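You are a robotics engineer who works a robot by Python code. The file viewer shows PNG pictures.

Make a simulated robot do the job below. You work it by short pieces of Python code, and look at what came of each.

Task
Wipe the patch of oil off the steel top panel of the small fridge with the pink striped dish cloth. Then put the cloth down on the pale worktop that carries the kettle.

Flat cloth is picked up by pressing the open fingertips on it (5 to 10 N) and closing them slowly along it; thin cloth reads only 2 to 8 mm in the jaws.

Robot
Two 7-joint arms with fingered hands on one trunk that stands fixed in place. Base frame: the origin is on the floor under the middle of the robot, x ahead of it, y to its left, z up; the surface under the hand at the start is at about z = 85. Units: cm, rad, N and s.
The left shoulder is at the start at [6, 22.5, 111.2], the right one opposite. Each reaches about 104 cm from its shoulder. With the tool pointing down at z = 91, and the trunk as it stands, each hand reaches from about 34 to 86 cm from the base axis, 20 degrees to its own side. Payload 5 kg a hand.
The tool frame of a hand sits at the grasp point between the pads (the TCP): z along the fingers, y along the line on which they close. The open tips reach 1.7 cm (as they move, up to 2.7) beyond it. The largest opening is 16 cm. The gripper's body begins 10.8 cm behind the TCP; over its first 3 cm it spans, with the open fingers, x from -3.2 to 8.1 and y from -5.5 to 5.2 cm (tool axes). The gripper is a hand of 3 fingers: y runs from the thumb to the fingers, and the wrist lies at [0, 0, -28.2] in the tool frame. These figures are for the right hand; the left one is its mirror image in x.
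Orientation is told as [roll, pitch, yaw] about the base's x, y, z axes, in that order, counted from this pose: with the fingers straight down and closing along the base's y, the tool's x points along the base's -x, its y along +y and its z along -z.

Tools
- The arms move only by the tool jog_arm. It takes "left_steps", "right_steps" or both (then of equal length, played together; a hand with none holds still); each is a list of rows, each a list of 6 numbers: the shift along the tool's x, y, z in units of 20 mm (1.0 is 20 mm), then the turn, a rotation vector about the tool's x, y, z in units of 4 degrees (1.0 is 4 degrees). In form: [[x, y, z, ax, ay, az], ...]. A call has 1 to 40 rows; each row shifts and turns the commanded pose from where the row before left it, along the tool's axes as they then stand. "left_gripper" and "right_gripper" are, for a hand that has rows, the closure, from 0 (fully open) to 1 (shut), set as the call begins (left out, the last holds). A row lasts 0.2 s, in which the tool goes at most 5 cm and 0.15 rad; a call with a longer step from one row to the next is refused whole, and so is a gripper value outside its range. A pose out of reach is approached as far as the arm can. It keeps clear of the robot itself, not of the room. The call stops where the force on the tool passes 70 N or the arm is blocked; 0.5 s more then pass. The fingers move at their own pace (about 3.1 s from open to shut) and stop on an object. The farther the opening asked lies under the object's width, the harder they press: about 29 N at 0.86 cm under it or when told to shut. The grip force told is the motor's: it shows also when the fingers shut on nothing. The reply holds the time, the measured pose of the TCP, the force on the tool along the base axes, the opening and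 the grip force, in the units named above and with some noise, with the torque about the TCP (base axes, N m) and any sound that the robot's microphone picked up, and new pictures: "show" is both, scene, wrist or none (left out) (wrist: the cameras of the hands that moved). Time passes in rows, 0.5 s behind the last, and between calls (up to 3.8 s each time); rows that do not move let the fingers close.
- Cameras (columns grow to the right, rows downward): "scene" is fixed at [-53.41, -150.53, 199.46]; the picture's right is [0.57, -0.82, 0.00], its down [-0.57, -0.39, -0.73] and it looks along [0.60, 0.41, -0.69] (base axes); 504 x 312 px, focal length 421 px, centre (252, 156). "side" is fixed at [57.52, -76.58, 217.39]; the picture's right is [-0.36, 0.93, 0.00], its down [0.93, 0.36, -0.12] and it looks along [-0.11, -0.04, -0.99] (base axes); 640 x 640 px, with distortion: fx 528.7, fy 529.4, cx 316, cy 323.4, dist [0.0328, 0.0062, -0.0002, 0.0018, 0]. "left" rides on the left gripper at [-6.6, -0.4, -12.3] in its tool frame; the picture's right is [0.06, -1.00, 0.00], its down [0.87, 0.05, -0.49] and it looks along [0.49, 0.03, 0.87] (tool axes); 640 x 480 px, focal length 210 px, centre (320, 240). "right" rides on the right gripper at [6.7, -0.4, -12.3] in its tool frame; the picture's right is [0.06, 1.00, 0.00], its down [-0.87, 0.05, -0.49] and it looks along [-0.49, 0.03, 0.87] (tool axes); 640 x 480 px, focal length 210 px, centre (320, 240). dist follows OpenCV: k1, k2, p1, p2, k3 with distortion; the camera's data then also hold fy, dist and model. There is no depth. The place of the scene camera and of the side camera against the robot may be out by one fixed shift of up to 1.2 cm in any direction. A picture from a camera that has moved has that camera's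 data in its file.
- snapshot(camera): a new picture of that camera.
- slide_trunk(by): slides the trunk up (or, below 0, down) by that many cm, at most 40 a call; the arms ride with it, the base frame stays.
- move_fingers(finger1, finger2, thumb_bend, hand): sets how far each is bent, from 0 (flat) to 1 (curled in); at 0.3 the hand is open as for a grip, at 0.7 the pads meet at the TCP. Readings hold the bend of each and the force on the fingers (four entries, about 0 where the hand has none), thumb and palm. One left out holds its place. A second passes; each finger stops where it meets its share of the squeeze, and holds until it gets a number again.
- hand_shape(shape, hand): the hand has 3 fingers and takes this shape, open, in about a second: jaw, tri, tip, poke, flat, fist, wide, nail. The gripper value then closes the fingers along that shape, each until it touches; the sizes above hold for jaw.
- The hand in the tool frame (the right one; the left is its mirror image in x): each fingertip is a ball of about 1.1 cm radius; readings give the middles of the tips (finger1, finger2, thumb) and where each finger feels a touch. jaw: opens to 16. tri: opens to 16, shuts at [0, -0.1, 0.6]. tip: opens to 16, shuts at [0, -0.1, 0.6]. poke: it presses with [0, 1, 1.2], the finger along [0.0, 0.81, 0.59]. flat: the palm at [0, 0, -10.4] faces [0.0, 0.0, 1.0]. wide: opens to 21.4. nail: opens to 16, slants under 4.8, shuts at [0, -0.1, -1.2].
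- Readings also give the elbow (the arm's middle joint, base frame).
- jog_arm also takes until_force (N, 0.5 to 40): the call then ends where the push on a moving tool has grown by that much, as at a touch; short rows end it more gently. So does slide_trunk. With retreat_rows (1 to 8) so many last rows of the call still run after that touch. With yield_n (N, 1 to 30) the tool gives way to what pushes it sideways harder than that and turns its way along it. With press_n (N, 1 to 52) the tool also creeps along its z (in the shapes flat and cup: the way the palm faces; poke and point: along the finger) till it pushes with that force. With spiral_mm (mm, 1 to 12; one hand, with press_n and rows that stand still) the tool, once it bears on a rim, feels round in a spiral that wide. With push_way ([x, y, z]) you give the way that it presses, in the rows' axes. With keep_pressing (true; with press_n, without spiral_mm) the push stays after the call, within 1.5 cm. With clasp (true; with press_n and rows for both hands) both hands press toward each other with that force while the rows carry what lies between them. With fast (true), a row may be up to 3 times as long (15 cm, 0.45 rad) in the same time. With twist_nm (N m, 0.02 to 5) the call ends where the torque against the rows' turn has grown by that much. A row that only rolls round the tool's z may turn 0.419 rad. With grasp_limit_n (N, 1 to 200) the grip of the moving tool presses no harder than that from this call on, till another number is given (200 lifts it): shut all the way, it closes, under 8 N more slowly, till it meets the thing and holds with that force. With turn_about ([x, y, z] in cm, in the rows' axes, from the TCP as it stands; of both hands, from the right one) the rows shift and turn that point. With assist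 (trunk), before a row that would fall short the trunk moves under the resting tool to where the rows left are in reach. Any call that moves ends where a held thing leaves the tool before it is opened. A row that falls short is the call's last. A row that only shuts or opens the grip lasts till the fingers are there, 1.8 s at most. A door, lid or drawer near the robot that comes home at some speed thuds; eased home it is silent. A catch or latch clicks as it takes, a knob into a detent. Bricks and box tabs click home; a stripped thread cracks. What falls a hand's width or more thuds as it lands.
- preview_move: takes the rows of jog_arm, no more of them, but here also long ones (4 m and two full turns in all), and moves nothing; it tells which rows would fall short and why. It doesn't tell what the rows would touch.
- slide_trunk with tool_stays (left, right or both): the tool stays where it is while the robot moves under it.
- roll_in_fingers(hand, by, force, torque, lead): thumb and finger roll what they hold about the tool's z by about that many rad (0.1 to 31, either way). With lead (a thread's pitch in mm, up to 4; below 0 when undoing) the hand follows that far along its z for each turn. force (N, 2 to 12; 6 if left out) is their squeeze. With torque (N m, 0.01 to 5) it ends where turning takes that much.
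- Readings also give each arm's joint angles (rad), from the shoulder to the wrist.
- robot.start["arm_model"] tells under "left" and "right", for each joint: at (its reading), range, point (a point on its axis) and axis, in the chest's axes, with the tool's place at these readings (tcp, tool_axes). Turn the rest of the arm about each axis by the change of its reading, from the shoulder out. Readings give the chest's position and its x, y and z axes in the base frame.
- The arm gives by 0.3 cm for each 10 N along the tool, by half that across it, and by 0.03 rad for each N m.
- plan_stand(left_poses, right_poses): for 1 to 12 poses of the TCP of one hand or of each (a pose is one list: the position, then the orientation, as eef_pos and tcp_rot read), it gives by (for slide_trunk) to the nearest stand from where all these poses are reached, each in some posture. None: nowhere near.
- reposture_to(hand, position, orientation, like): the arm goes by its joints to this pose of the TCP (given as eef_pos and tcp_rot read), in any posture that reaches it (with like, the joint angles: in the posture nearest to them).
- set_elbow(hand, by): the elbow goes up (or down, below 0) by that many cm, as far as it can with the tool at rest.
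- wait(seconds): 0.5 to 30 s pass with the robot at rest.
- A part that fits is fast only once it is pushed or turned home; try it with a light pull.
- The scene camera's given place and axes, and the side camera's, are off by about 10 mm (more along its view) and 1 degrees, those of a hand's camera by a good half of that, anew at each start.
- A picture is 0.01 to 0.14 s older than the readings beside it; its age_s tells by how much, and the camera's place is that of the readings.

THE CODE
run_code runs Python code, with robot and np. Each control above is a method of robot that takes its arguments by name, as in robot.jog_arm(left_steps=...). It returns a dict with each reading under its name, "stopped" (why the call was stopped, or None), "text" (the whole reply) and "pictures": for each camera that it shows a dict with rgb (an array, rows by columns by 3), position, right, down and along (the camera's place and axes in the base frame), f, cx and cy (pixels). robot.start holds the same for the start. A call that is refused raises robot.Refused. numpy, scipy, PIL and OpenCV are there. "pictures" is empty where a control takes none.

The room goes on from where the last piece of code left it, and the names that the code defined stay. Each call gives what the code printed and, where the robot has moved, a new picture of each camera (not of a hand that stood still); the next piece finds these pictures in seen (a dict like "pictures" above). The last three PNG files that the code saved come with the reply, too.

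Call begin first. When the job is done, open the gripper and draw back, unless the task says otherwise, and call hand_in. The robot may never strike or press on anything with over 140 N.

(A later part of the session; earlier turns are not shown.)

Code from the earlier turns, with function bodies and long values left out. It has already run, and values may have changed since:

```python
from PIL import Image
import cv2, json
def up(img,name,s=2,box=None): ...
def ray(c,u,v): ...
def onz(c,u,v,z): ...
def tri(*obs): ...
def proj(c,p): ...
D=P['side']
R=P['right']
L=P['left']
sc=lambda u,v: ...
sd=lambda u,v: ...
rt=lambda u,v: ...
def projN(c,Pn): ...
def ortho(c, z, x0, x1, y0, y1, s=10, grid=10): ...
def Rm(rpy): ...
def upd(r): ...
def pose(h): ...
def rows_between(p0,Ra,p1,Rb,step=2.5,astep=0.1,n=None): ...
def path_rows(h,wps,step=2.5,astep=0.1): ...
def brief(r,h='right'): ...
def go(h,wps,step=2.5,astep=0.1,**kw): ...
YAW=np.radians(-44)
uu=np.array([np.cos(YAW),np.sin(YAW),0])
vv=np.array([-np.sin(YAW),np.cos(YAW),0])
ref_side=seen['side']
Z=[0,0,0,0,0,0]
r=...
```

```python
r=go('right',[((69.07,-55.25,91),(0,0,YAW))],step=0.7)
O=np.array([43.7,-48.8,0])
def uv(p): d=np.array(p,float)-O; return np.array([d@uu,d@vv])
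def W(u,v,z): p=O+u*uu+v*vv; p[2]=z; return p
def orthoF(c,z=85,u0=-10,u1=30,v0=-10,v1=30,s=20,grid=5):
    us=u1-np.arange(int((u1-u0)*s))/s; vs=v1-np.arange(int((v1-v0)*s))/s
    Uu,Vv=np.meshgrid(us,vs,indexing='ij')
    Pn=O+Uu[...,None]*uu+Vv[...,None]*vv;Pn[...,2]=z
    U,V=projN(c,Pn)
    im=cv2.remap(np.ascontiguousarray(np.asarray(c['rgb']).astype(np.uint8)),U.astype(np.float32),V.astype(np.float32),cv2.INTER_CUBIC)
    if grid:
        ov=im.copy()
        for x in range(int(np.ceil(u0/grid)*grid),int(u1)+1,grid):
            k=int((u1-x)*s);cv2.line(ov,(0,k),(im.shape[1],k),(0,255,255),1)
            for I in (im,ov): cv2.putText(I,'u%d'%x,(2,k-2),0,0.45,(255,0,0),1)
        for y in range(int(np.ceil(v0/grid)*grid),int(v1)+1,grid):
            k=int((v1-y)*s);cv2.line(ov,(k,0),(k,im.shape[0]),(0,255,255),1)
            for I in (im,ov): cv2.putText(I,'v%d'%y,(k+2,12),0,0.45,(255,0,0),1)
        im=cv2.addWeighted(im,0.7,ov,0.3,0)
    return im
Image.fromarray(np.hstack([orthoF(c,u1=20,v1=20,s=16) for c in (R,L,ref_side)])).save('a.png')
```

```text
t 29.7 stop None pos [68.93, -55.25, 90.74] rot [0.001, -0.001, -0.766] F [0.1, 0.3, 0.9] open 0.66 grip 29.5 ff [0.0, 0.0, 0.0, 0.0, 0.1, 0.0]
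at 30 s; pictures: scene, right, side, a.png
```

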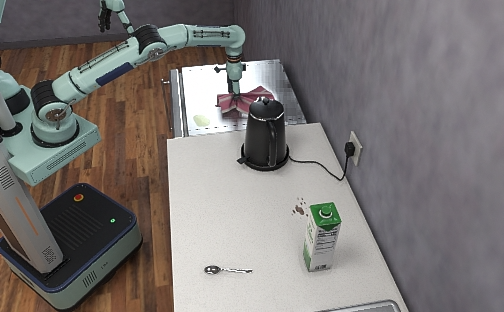

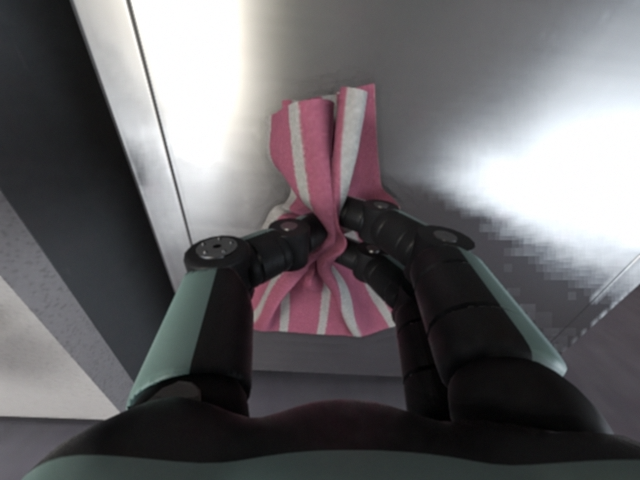

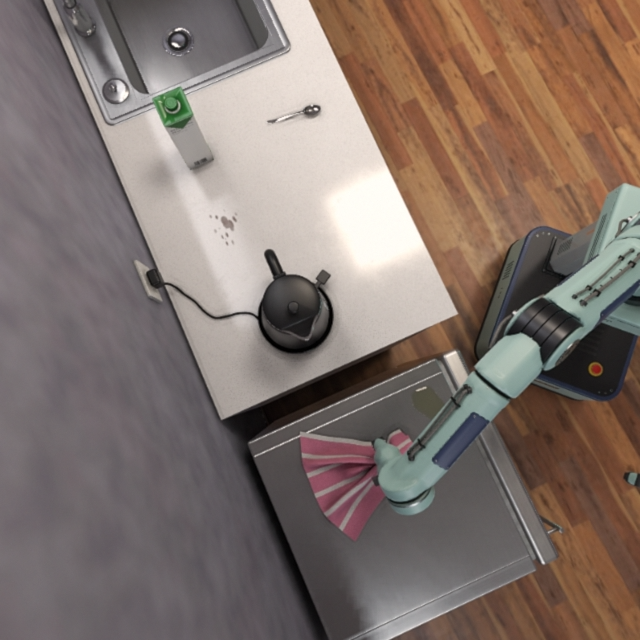

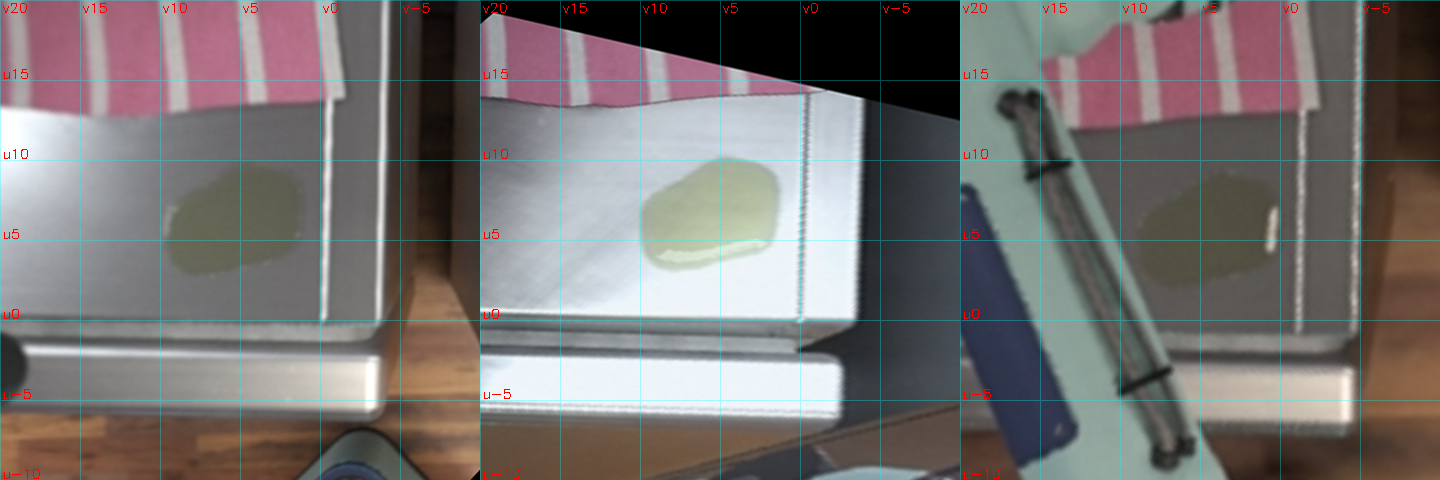

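```python
r=go('right',[(W(20,13,93),(0,0,YAW)),(W(6.5,1.0,93),(0,0,YAW)),(W(6.5,1.0,89.5),(0,0,YAW))],step=1.2)
r=upd(robot.jog_arm(right_steps=[[0,0,0.1,0,0,0]]*20,until_force=4));brief(r);print(uv(r['right_eef_pos']))
s=robot.snapshot(camera='left');print(s.keys())
up(s['pictures']['left']['rgb'],'a.png',3,(400,0,640,260))
```

```text
t 34.7 stop None pos [49.24, -52.58, 89.48] rot [-0.003, 0.005, -0.768] F [-0.6, 0.0, -0.2] open 0.66 grip 28.7 ff [0.1, 0.1, 0.1, 0.0, 0.0, 0.0]
t 38.5 stop stopped in row 16 (right hand): the force on the tool changed by as much as was asked; the commanded pose now lies on the row's line, as far along as the tool got pos [49.24, -52.67, 86.85] rot [-0.003, 0.005, -0.768] F [0.1, -0.6, 1.5] open 0.67 grip 29.3 ff [0.1, 0.1, 0.1, 0.0, 0.0, 0.0]
[6.67347039 1.06456235]
dict_keys(['stopped', 'text', 'taken', 'pictures'])
at 39 s; pictures: scene, right, side, a.png
```

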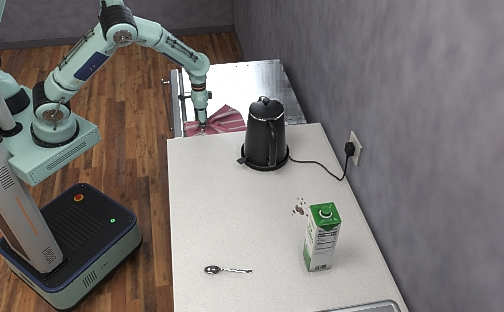

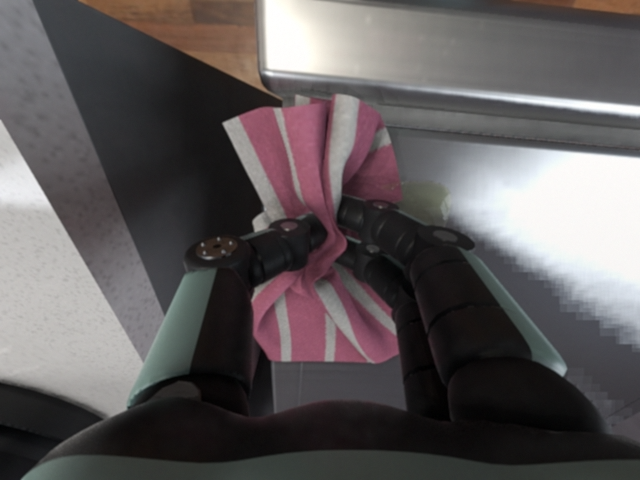

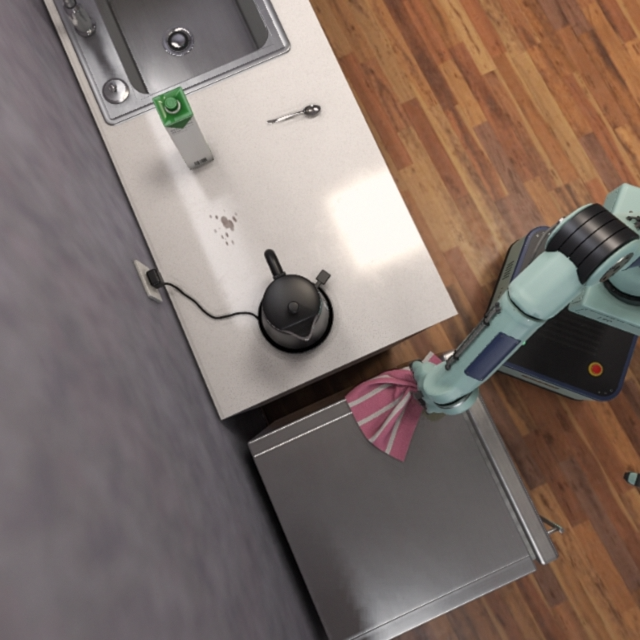

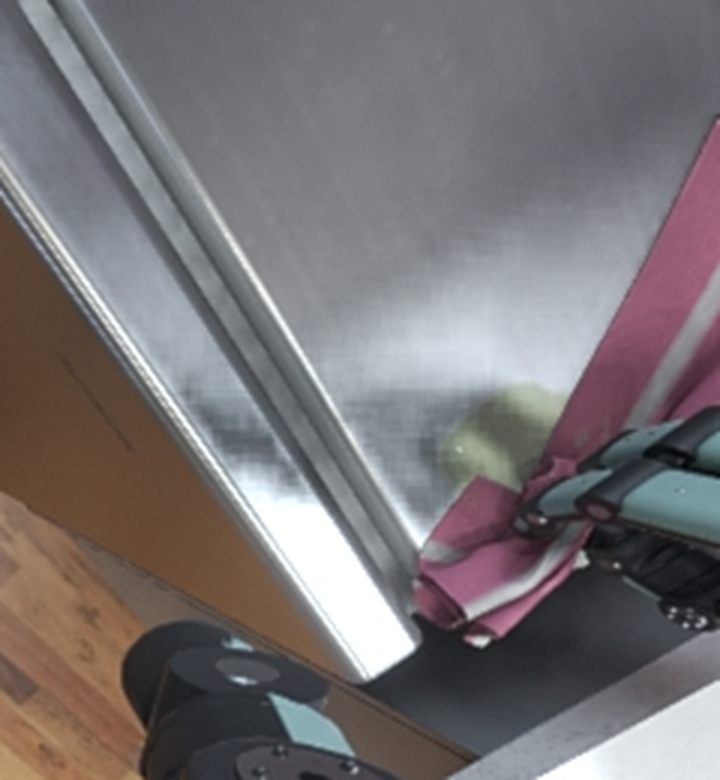

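```python
r=upd(robot.jog_arm(right_steps=[Z]*4+[[0,0.4,0,0,0,0]]*22,press_n=8));brief(r);print(uv(r['right_eef_pos']))
s=robot.snapshot(camera='left')
up(s['pictures']['left']['rgb'],'a.png',3,(400,0,640,260))
```

```text
t 44.4 stop None pos [61.25, -40.19, 86.66] rot [-0.004, 0.003, -0.768] F [-2.1, -1.6, 8.5] open 0.66 grip 29.0 ff [0.1, 0.0, 0.1, 0.1, 0.0, 0.0]
[ 6.64340493 18.38477008]
at 45 s; pictures: scene, right, side, a.png
```

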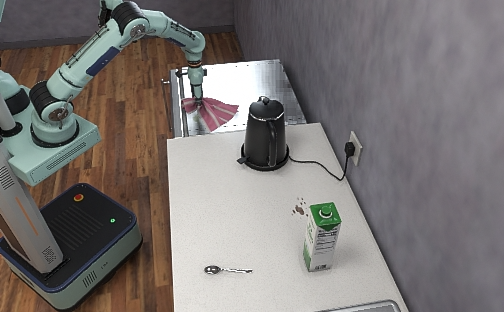

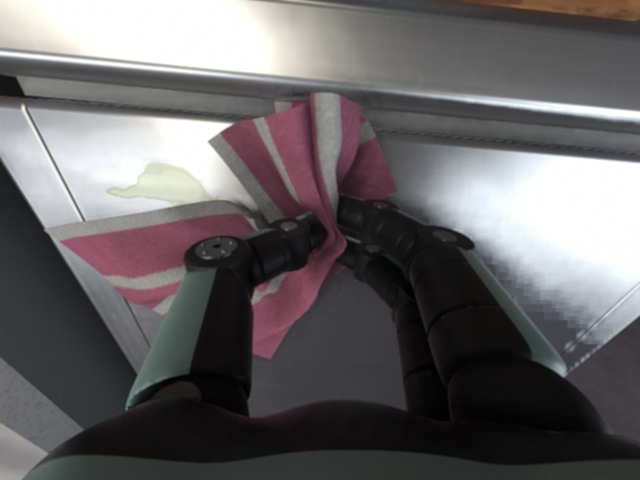

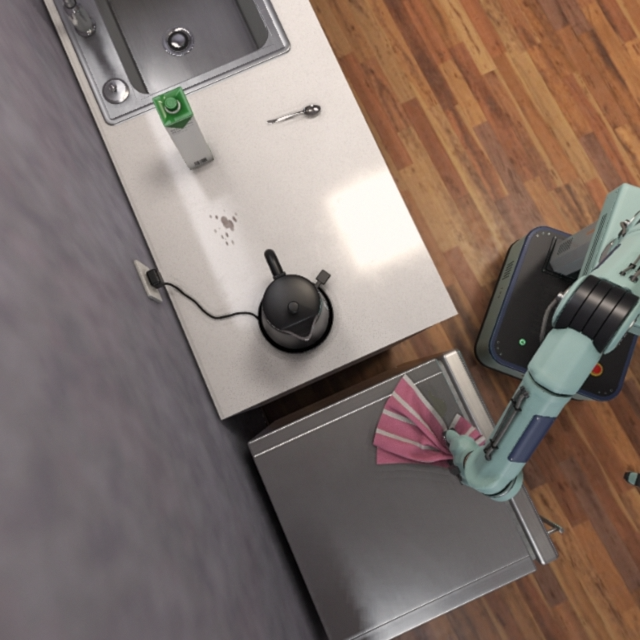

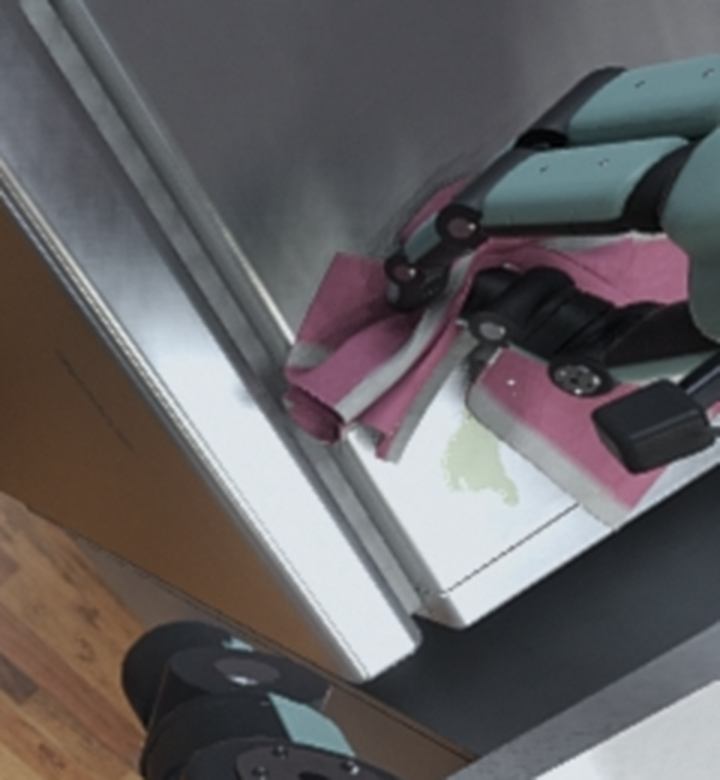

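```python
def press_path(pts,F=9,step=1.0,lead=3):
    p,Ra=pose('right');rows=[Z]*lead
    for (u,v) in pts:
        q=W(u,v,p[2]);rr=rows_between(p,Ra,q,Ra,step)
        rows=rows+[[a[0],a[1],0,0,0,0] for a in rr];p=q
    assert len(rows)<=40,len(rows)
    r=upd(robot.jog_arm(right_steps=rows,press_n=F));brief(r);print('   uv',uv(r['right_eef_pos']).round(1))
    return r
def stroke(u0,v0,pts,F=9,zup=90.5):
    p,_=pose('right');a=uv(p)
    r=go('right',[(W(a[0],a[1],max(zup,p[2])),(0,0,YAW)),(W(u0,v0,zup),(0,0,YAW)),(W(u0,v0,87.8),(0,0,YAW))],step=1.5)
    if r['stopped']: return r
    r=upd(robot.jog_arm(right_steps=[[0,0,0.1,0,0,0]]*9,until_force=4))
    return press_path(pts,F)
for u in (4.2,8.7):
    r=stroke(u,0.3,[(u,19)])
    if r['stopped'] or r['right_opening']<0.2: break
s=robot.snapshot(camera='left')
up(s['pictures']['left']['rgb'],'a.png',3,(400,0,640,260))
```

```text
t 53.1 stop None pos [47.02, -51.29, 87.47] rot [-0.001, 0.003, -0.768] F [-0.2, 0.2, -0.4] open 0.64 grip 28.8 ff [0.1, 0.0, 0.0, 0.0, 0.0, 0.0]
t 59.5 stop None pos [59.83, -38.36, 86.91] rot [-0.003, -0.005, -0.769] F [-1.4, -1.4, 7.4] open 0.65 grip 29.1 ff [0.0, 0.0, 0.0, 0.0, 0.0, 0.1]
   uv [ 4.4 18.7]
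t 63.7 stop None pos [50.32, -54.4, 87.29] rot [0.005, 0.006, -0.768] F [0.1, -0.1, 0.9] open 0.65 grip 29.5 ff [0.0, 0.0, 0.1, 0.0, 0.0, 0.1]
t 69.9 stop None pos [63.11, -41.13, 86.89] rot [0.001, 0.003, -0.768] F [-0.8, -1.8, 7.8] open 0.63 grip 28.7 ff [0.0, 0.0, 0.0, 0.0, 0.0, 0.0]
   uv [ 8.6 19. ]
at 70 s; pictures: scene, right, side, a.png
```

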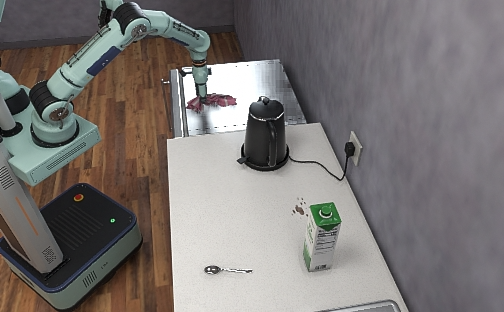

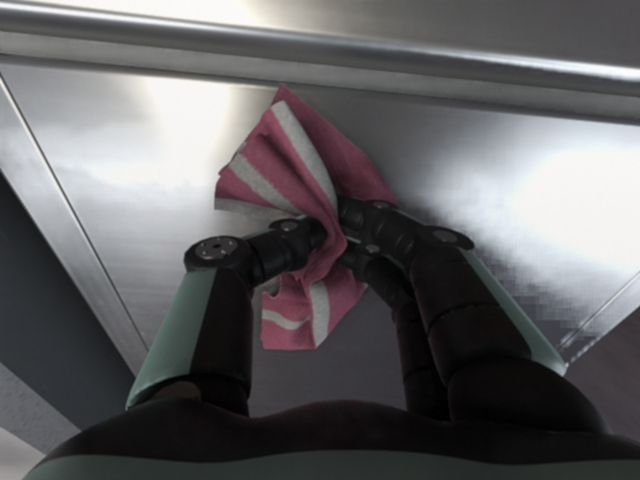

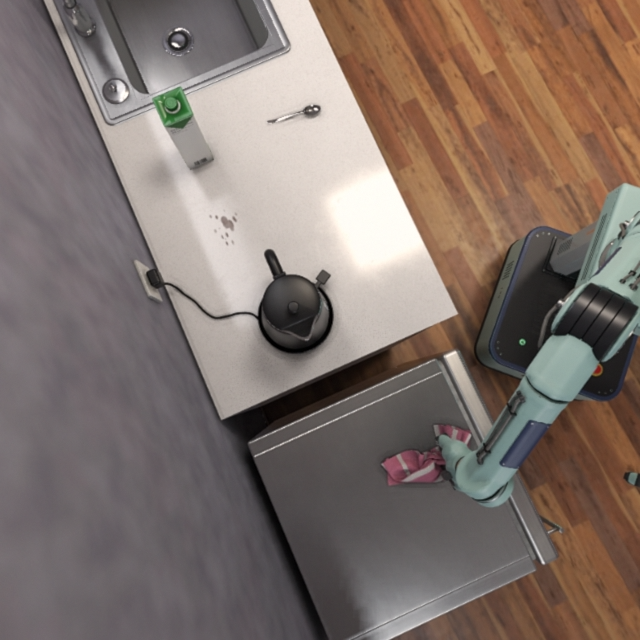

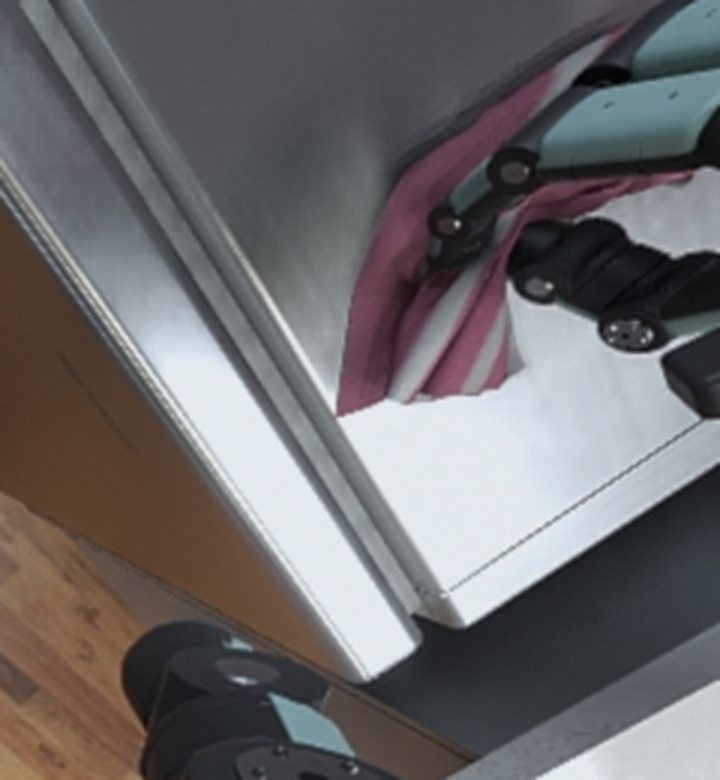

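```python
for u in (2.8,5.0,7.0,10.2):
    r=stroke(u,0.0,[(u,23)],F=10)
    if r['stopped'] or r['right_opening']<0.2: break
p,_=pose('right');a=uv(p)
r=go('right',[(W(a[0],a[1],92),(0,0,YAW)),(W(17,30,96),(0,0,YAW))],step=1.5)
s=robot.snapshot(camera='left');Ln=s['pictures']['left']
up(Ln['rgb'],'a.png',3,(400,0,640,260))
```

```text
t 74.1 stop None pos [45.49, -50.71, 87.29] rot [0.001, 0.003, -0.768] F [-0.3, -0.6, 0.0] open 0.63 grip 28.8 ff [0.0, 0.0, 0.0, 0.0, 0.0, 0.0]
t 81.8 stop None pos [61.71, -34.38, 86.88] rot [-0.001, 0.0, -0.77] F [-1.8, -2.3, 10.4] open 0.63 grip 28.9 ff [0.0, 0.0, 0.0, 0.0, 0.0, 0.0]
   uv [ 2.9 22.9]
t 86.5 stop None pos [47.44, -52.19, 87.25] rot [0.001, 0.004, -0.769] F [0.2, 0.6, 1.0] open 0.63 grip 29.8 ff [0.1, 0.1, 0.1, 0.0, 0.0, 0.0]
t 93.4 stop None pos [63.15, -35.63, 86.97] rot [-0.001, -0.001, -0.769] F [-3.4, -2.7, 8.2] open 0.63 grip 28.8 ff [0.0, 0.0, 0.0, 0.0, 0.0, 0.0]
   uv [ 4.8 23. ]
t 98.1 stop None pos [48.83, -53.61, 87.27] rot [0.0, 0.004, -0.767] F [-0.3, 0.6, 0.7] open 0.64 grip 29.0 ff [0.0, 0.0, 0.0, 0.0, 0.0, 0.0]
t 105.0 stop None pos [64.86, -37.37, 86.81] rot [-0.002, -0.003, -0.769] F [-1.4, -2.3, 9.7] open 0.64 grip 29.1 ff [0.0, 0.0, 0.0, 0.0, 0.1, 0.1]
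   uv [ 7.3 22.9]
t 109.8 stop None pos [51.09, -55.65, 87.32] rot [0.002, 0.003, -0.768] F [-0.3, -0.7, 0.1] open 0.63 grip 28.9 ff [0.1, 0.0, 0.1, 0.0, 0.0, 0.0]
t 116.8 stop None pos [66.89, -39.37, 86.76] rot [0.002, 0.002, -0.768] F [-2.5, -2.2, 9.8] open 0.63 grip 28.8 ff [0.0, 0.0, 0.0, 0.1, 0.1, 0.0]
   uv [10.1 22.9]
t 119.8 stop None pos [76.83, -38.86, 95.68] rot [0.005, 0.004, -0.762] F [1.1, -0.3, -0.3] open 0.62 grip 29.4 ff [0.1, 0.0, 0.0, 0.0, 0.1, 0.0]
at 120 s; pictures: scene, right, side, a.png
```

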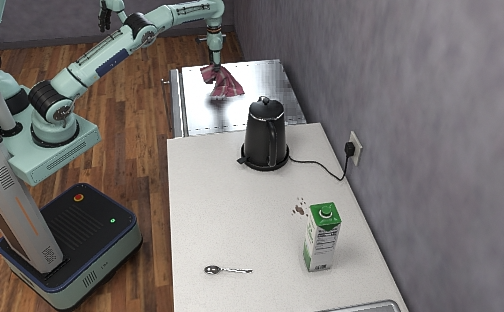

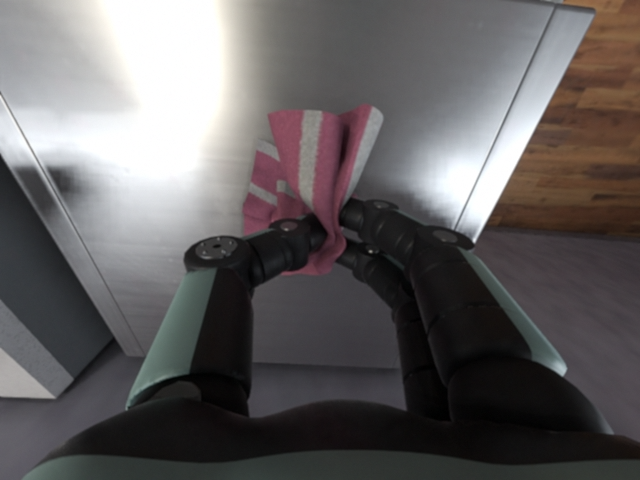

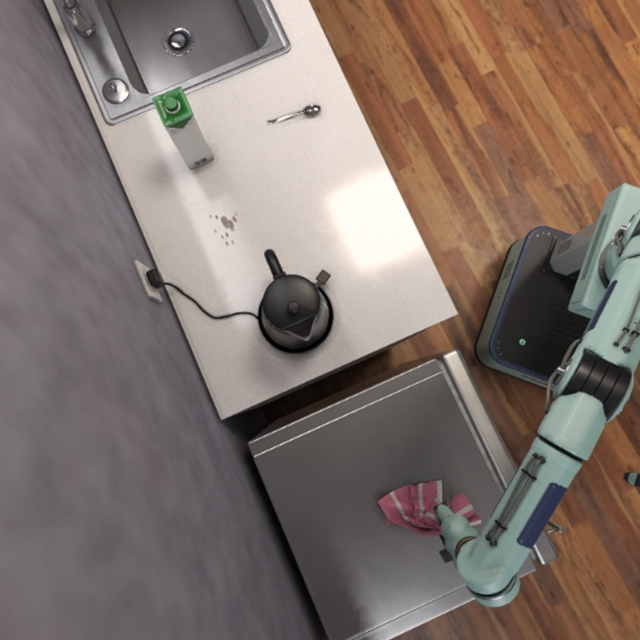

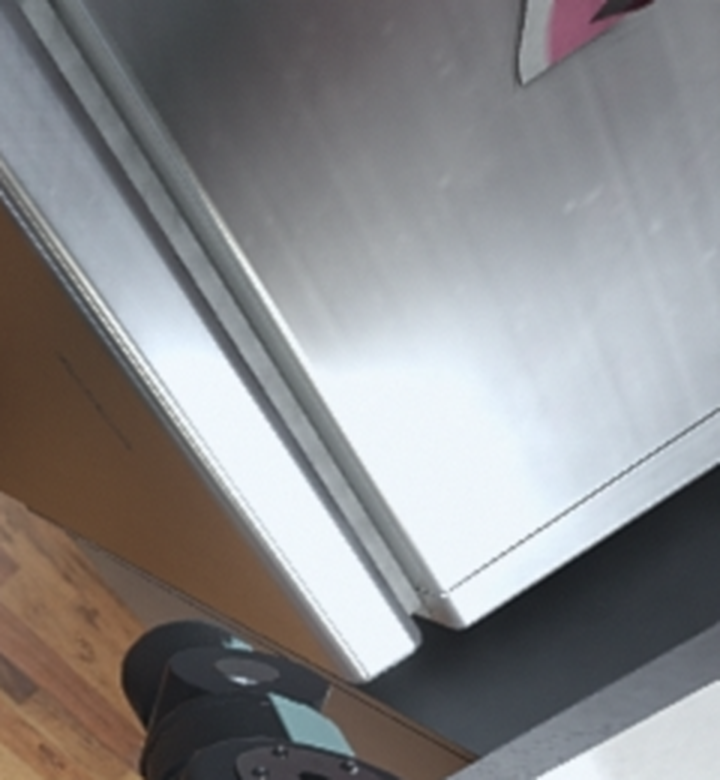

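```python
def yel(im,k=8):
    f=cv2.GaussianBlur(im.astype(np.float32),(0,0),2);y=(f[...,0]+f[...,1])/2-f[...,2]
    g=np.clip(128+k*(y-np.median(y)),0,255).astype(np.uint8);return np.dstack([g]*3)
sides=[robot.snapshot(camera='side')['pictures']['side'] for i in range(4)]
avg=dict(sides[0]);avg['rgb']=np.mean([s['rgb'] for s in sides],0).round()
kw=dict(u0=-8,u1=22,v0=-6,v1=28,s=13,grid=0)
ims=[orthoF(c,**kw) for c in (ref_side,avg,Ln)]
Image.fromarray(np.vstack([np.hstack(ims),np.hstack([yel(i) for i in ims])])).save('a.png')
r=go('right',[(W(15,27,106),(0,0,YAW)),(W(8,18,116),(0,0,YAW))],step=1.5)
r=upd(robot.wait(seconds=1.5));brief(r)
```

```text
t 126.3 stop None pos [61.81, -41.28, 115.93] rot [-0.001, 0.003, -0.764] F [-0.3, -0.3, 0.1] open 0.62 grip 28.7 ff [0.1, 0.0, 0.1, 0.1, 0.0, 0.0]
t 127.9 stop None pos [61.82, -41.31, 115.95] rot [-0.001, 0.003, -0.764] F [-0.9, 1.0, -0.6] open 0.62 grip 28.9 ff [0.0, 0.0, 0.0, 0.0, 0.1, 0.0]
at 128 s; pictures: scene, right, side, a.png
```

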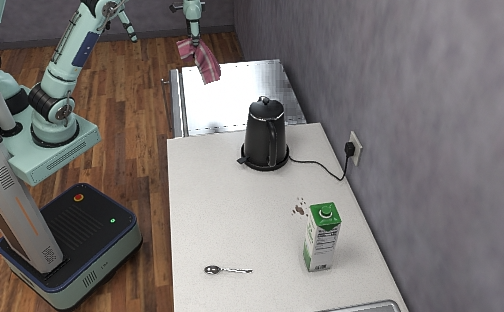

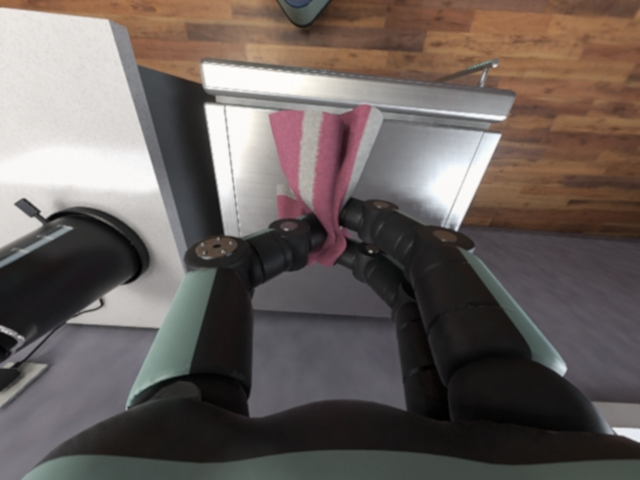

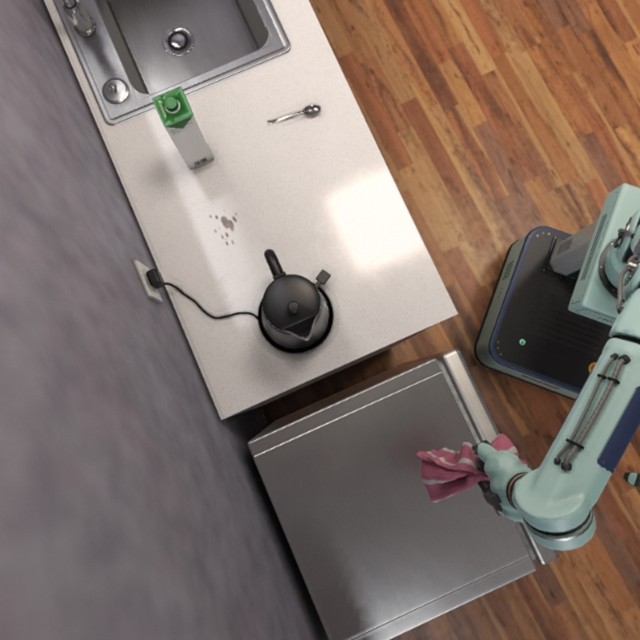

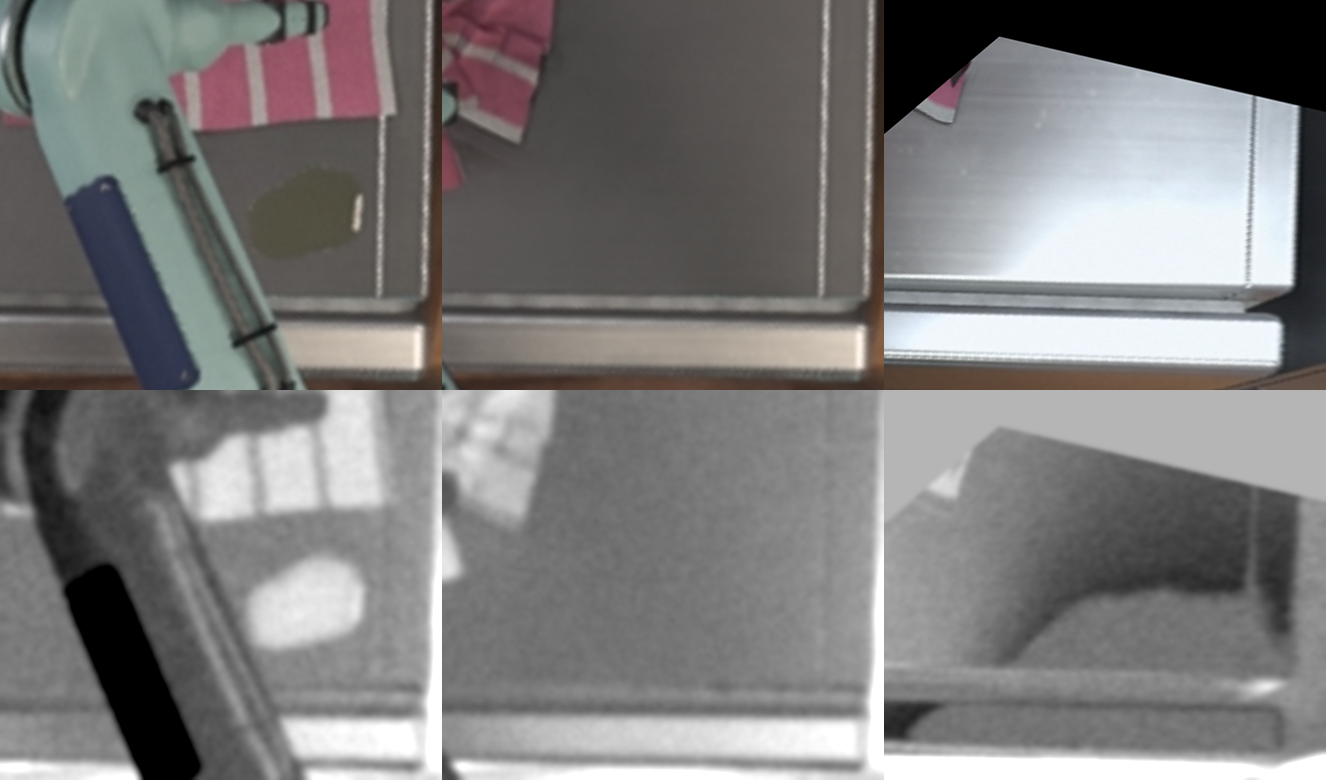

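```python
up(seen['scene']['rgb'],'a.png',6,(150,0,260,110))
up(seen['side']['rgb'],'b.png',4,(390,400,560,540))
print(tri((seen['scene'],206,84),(seen['side'],433,501)),tri((seen['scene'],220,78),(seen['side'],418,452)))
Y2=YAW-np.pi/2
route=[(W(3,5,120),(0,0,YAW-0.7)),(W(2,-15,120),(0,0,Y2)),(W(2,-35,120),(0,0,Y2)),(W(7,-48,120),(0,0,Y2))]
print([w[0].round(1) for w in route])
print(robot.preview_move(right_steps=path_rows('right',route+[(W(7,-45,92),(0,0,Y2))],step=5,astep=0.15))['text'])
```

```text
(array([ 70.9, -40.6,  89.4]), [1.61, 1.61]) (array([ 62.8, -52.5, 101.8]), [1.13, 1.13])
[array([ 49.3, -47.3, 120. ]), array([ 34.7, -61. , 120. ]), array([ 20.8, -75.4, 120. ]), array([ 15.4, -88.2, 120. ])]
every row is in reach
right fingertips at the last pose, as now bent (base frame): [[18.9, -85.4, 91.6], [16.9, -87.6, 91.6], [16.6, -85.2, 91.8]]
at 128 s; pictures: scene, side, a.png, b.png
```

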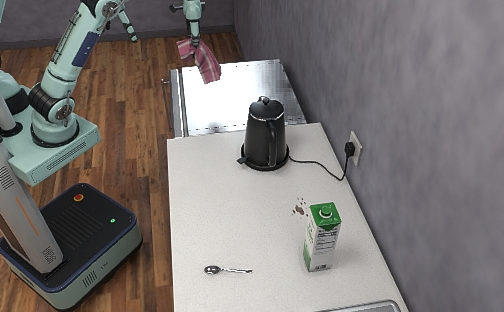

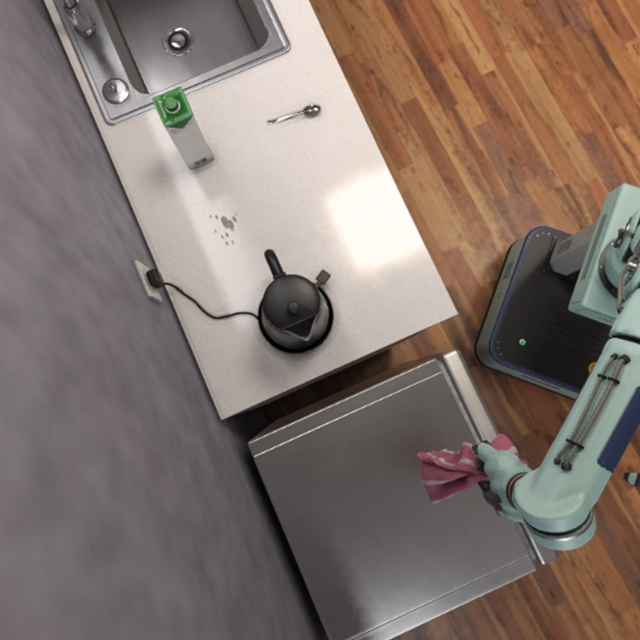

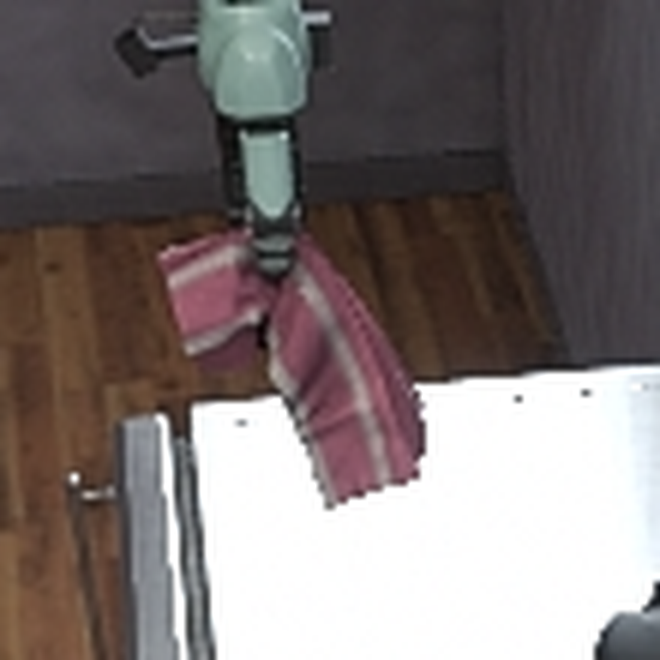

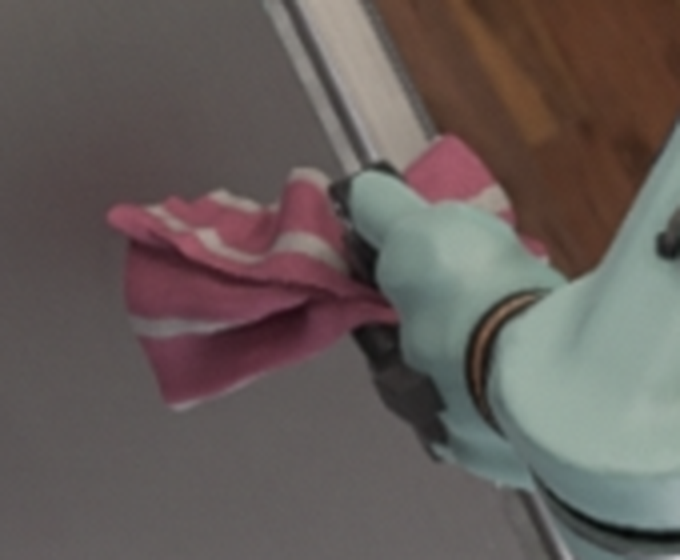

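```python
route=[(W(6,14,121),(0,0,YAW-0.15)),(W(3,5,121),(0,0,YAW-0.7)),(W(2,-15,121),(0,0,Y2)),(W(2,-35,121),(0,0,Y2)),(W(8,-50,121),(0,0,Y2))]
r=go('right',route,step=1.8,astep=0.08)
r=upd(robot.wait(seconds=1));brief(r)
```

```text
t 136.9 stop None pos [17.11, -83.46, 120.92] rot [0.004, -0.001, -2.345] F [0.3, 0.0, -1.0] open 0.62 grip 28.8 ff [0.0, 0.1, 0.0, 0.1, 0.0, 0.0]
t 138.6 stop None pos [15.36, -87.8, 120.89] rot [0.008, -0.002, -2.344] F [0.5, 0.5, -0.4] open 0.62 grip 29.2 ff [0.0, 0.0, 0.0, 0.1, 0.0, 0.0]
t 139.7 stop None pos [15.34, -87.82, 120.87] rot [0.008, -0.002, -2.344] F [0.2, -0.1, 0.5] open 0.62 grip 29.4 ff [0.0, 0.0, 0.1, 0.1, 0.0, 0.0]
at 140 s; pictures: scene, right, side
```

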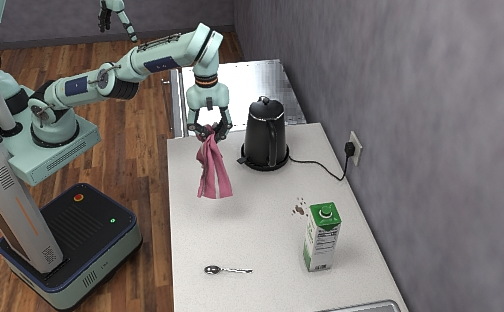

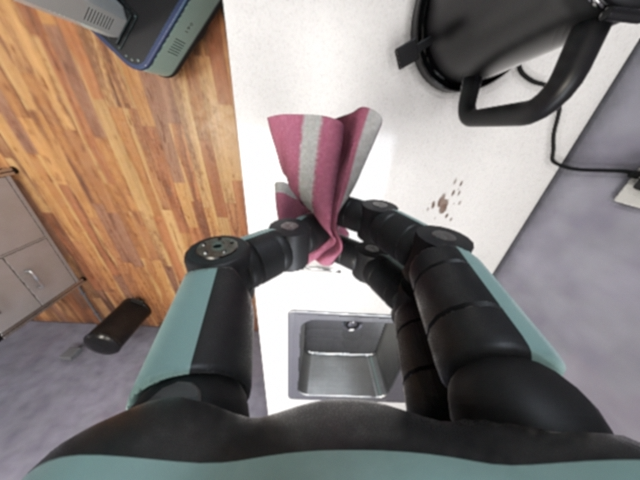

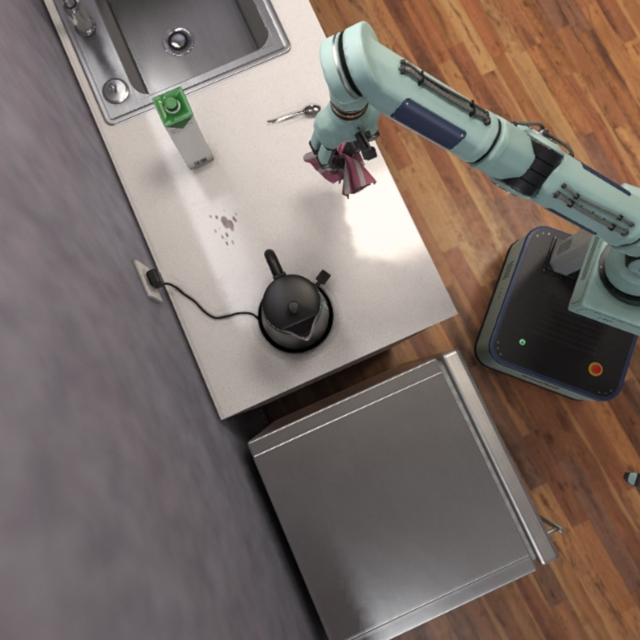

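```python
r=go('right',[(W(7,-51,111),(0,0,Y2)),(W(6.5,-47,102),(0,0,Y2)),(W(6.5,-46,97.5),(0,0,Y2))],step=1.2,until_force=6)
print(uv(r['right_eef_pos']))
```

```text
t 151.4 stop None pos [16.47, -86.33, 97.39] rot [-0.002, 0.0, -2.343] F [-0.2, 1.1, 0.1] open 0.61 grip 29.2 ff [0.0, 0.1, 0.0, 0.0, 0.1, 0.0]
[  6.48290588 -45.91237013]
at 152 s; pictures: scene, right, side
```

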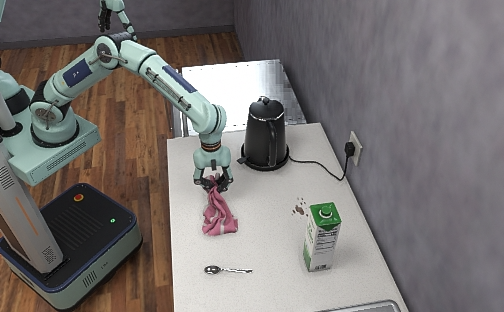

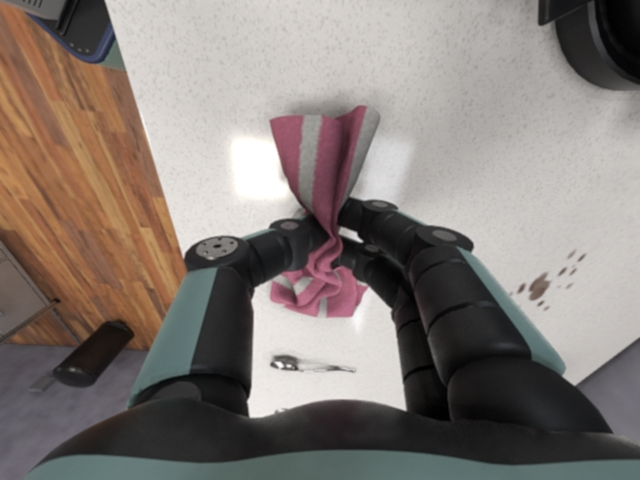

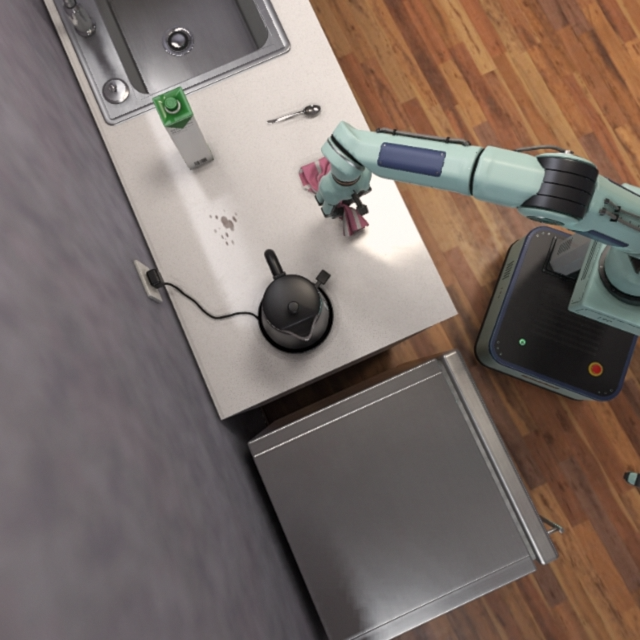

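```python
r=upd(robot.jog_arm(right_steps=[[0,0,0.12,0,0,0]]*32,until_force=3));brief(r)
if r['stopped']:
    r=upd(robot.jog_arm(right_steps=[[0,0,-0.25,0,0,0]]*2));brief(r)
    r=upd(robot.jog_arm(right_steps=[Z]*6,right_gripper=0.75));brief(r)
    r=upd(robot.jog_arm(right_steps=[Z]*6,right_gripper=0.4));brief(r)
```

```text
t 156.0 stop stopped in row 20 (right hand): the force on the tool changed by as much as was asked; the commanded pose now lies on the row's line, as far along as the tool got pos [16.5, -86.42, 93.33] rot [-0.001, -0.001, -2.345] F [-0.3, 0.7, 1.6] open 0.62 grip 28.9 ff [0.0, 0.0, 0.0, 0.1, 0.0, 0.0]
t 156.7 stop None pos [16.5, -86.25, 94.29] rot [0.001, -0.001, -2.345] F [0.0, 0.8, -0.4] open 0.61 grip 29.0 ff [0.1, 0.0, 0.0, 0.0, 0.0, 0.1]
t 158.8 stop None pos [16.48, -86.26, 94.26] rot [-0.001, -0.001, -2.345] F [-0.3, 0.2, 0.9] open 4.07 grip 0.0 ff [0.0, 0.0, 0.1, 0.0, 0.0, 0.0]
t 161.2 stop None pos [16.48, -86.26, 94.26] rot [-0.001, -0.001, -2.345] F [-0.3, 0.4, -0.5] open 9.43 grip 0.0 ff [0.0, 0.0, 0.0, 0.1, 0.0, 0.1]
at 161 s; pictures: scene, right, side
```

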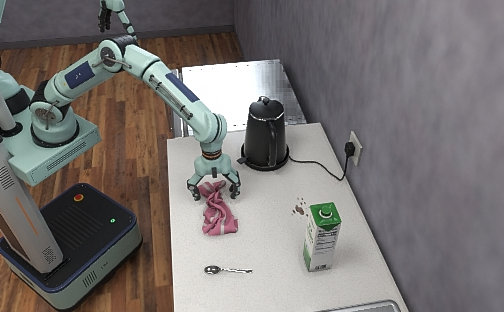

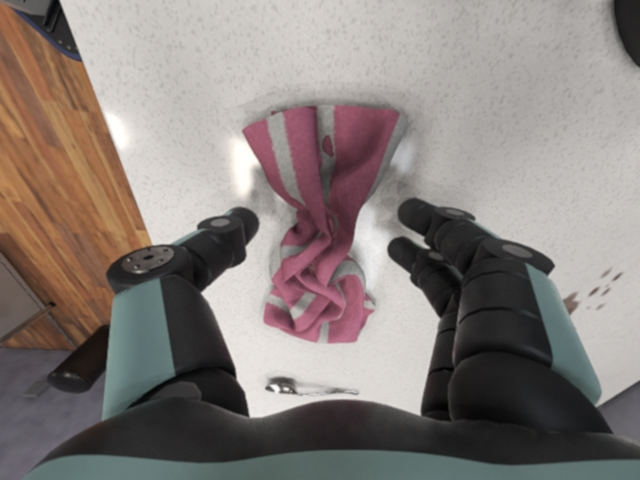

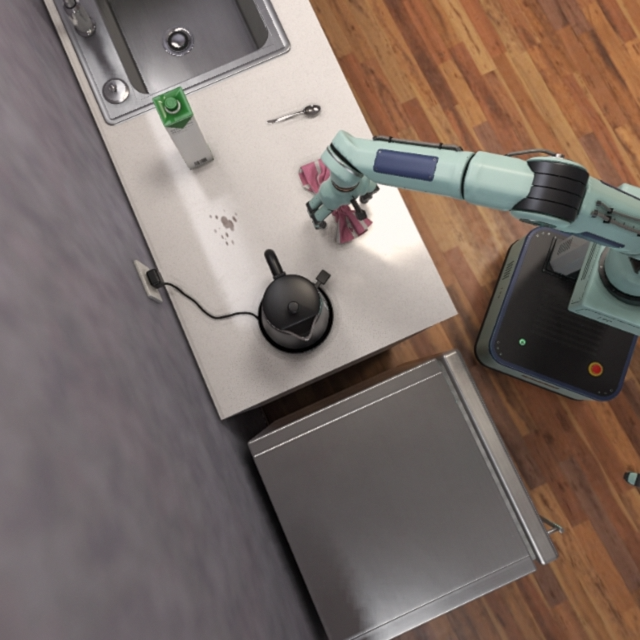

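```python
p,_=pose('right')
r=go('right',[((p[0],p[1],102),(0,0,Y2)),((p[0],p[1],116),(0,0,Y2))],step=1.5)
r=go('right',[(W(-2,-25,120),(0,0,Y2+0.6)),(W(0,-8,118),(0,0,YAW))],step=2,astep=0.08,right_gripper=0.0)
r=go('right',[((49.66,-56.47,114),(0,0,-0.2)),((49.66,-56.47,108),(0,0,0))],step=2,astep=0.08)
r=upd(robot.wait(seconds=2));brief(r)
Rn=robot.snapshot(camera='right')['pictures']['right']
Dn=robot.snapshot(camera='side')['pictures']['side']
kw=dict(u0=-8,u1=45,v0=-6,v1=48,s=9,grid=0)
ims=[orthoF(c,**kw) for c in (R,Rn)]
Image.fromarray(np.vstack([np.hstack(ims),np.hstack([yel(i) for i in ims])])).save('a.png')
Image.fromarray(np.hstack([ortho(c,91.3,-20,70,-145,-45,6,0) for c in (D,Dn)])).save('b.png')
```

```text
t 164.9 stop None pos [16.52, -86.43, 116.0] rot [0.0, -0.003, -2.333] F [0.2, 0.2, -0.7] open 9.43 grip 0.1 ff [0.1, 0.1, 0.0, 0.0, 0.1, 0.1]
t 170.2 stop None pos [38.13, -54.47, 118.36] rot [0.003, 0.002, -0.764] F [0.0, 0.7, 0.0] open 15.98 grip 0.1 ff [0.1, 0.1, 0.0, 0.0, 0.0, 0.0]
t 172.9 stop None pos [49.73, -56.53, 107.93] rot [-0.003, -0.005, 0.001] F [0.3, -0.3, 0.0] open 15.98 grip 0.0 ff [0.0, 0.1, 0.0, 0.0, 0.0, 0.0]
t 174.9 stop None pos [49.73, -56.53, 107.94] rot [-0.003, -0.007, -0.001] F [0.1, 0.4, 0.5] open 15.98 grip 0.1 ff [0.0, 0.0, 0.1, 0.1, 0.0, 0.0]
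at 175 s; pictures: scene, right, side, a.png, b.png
```

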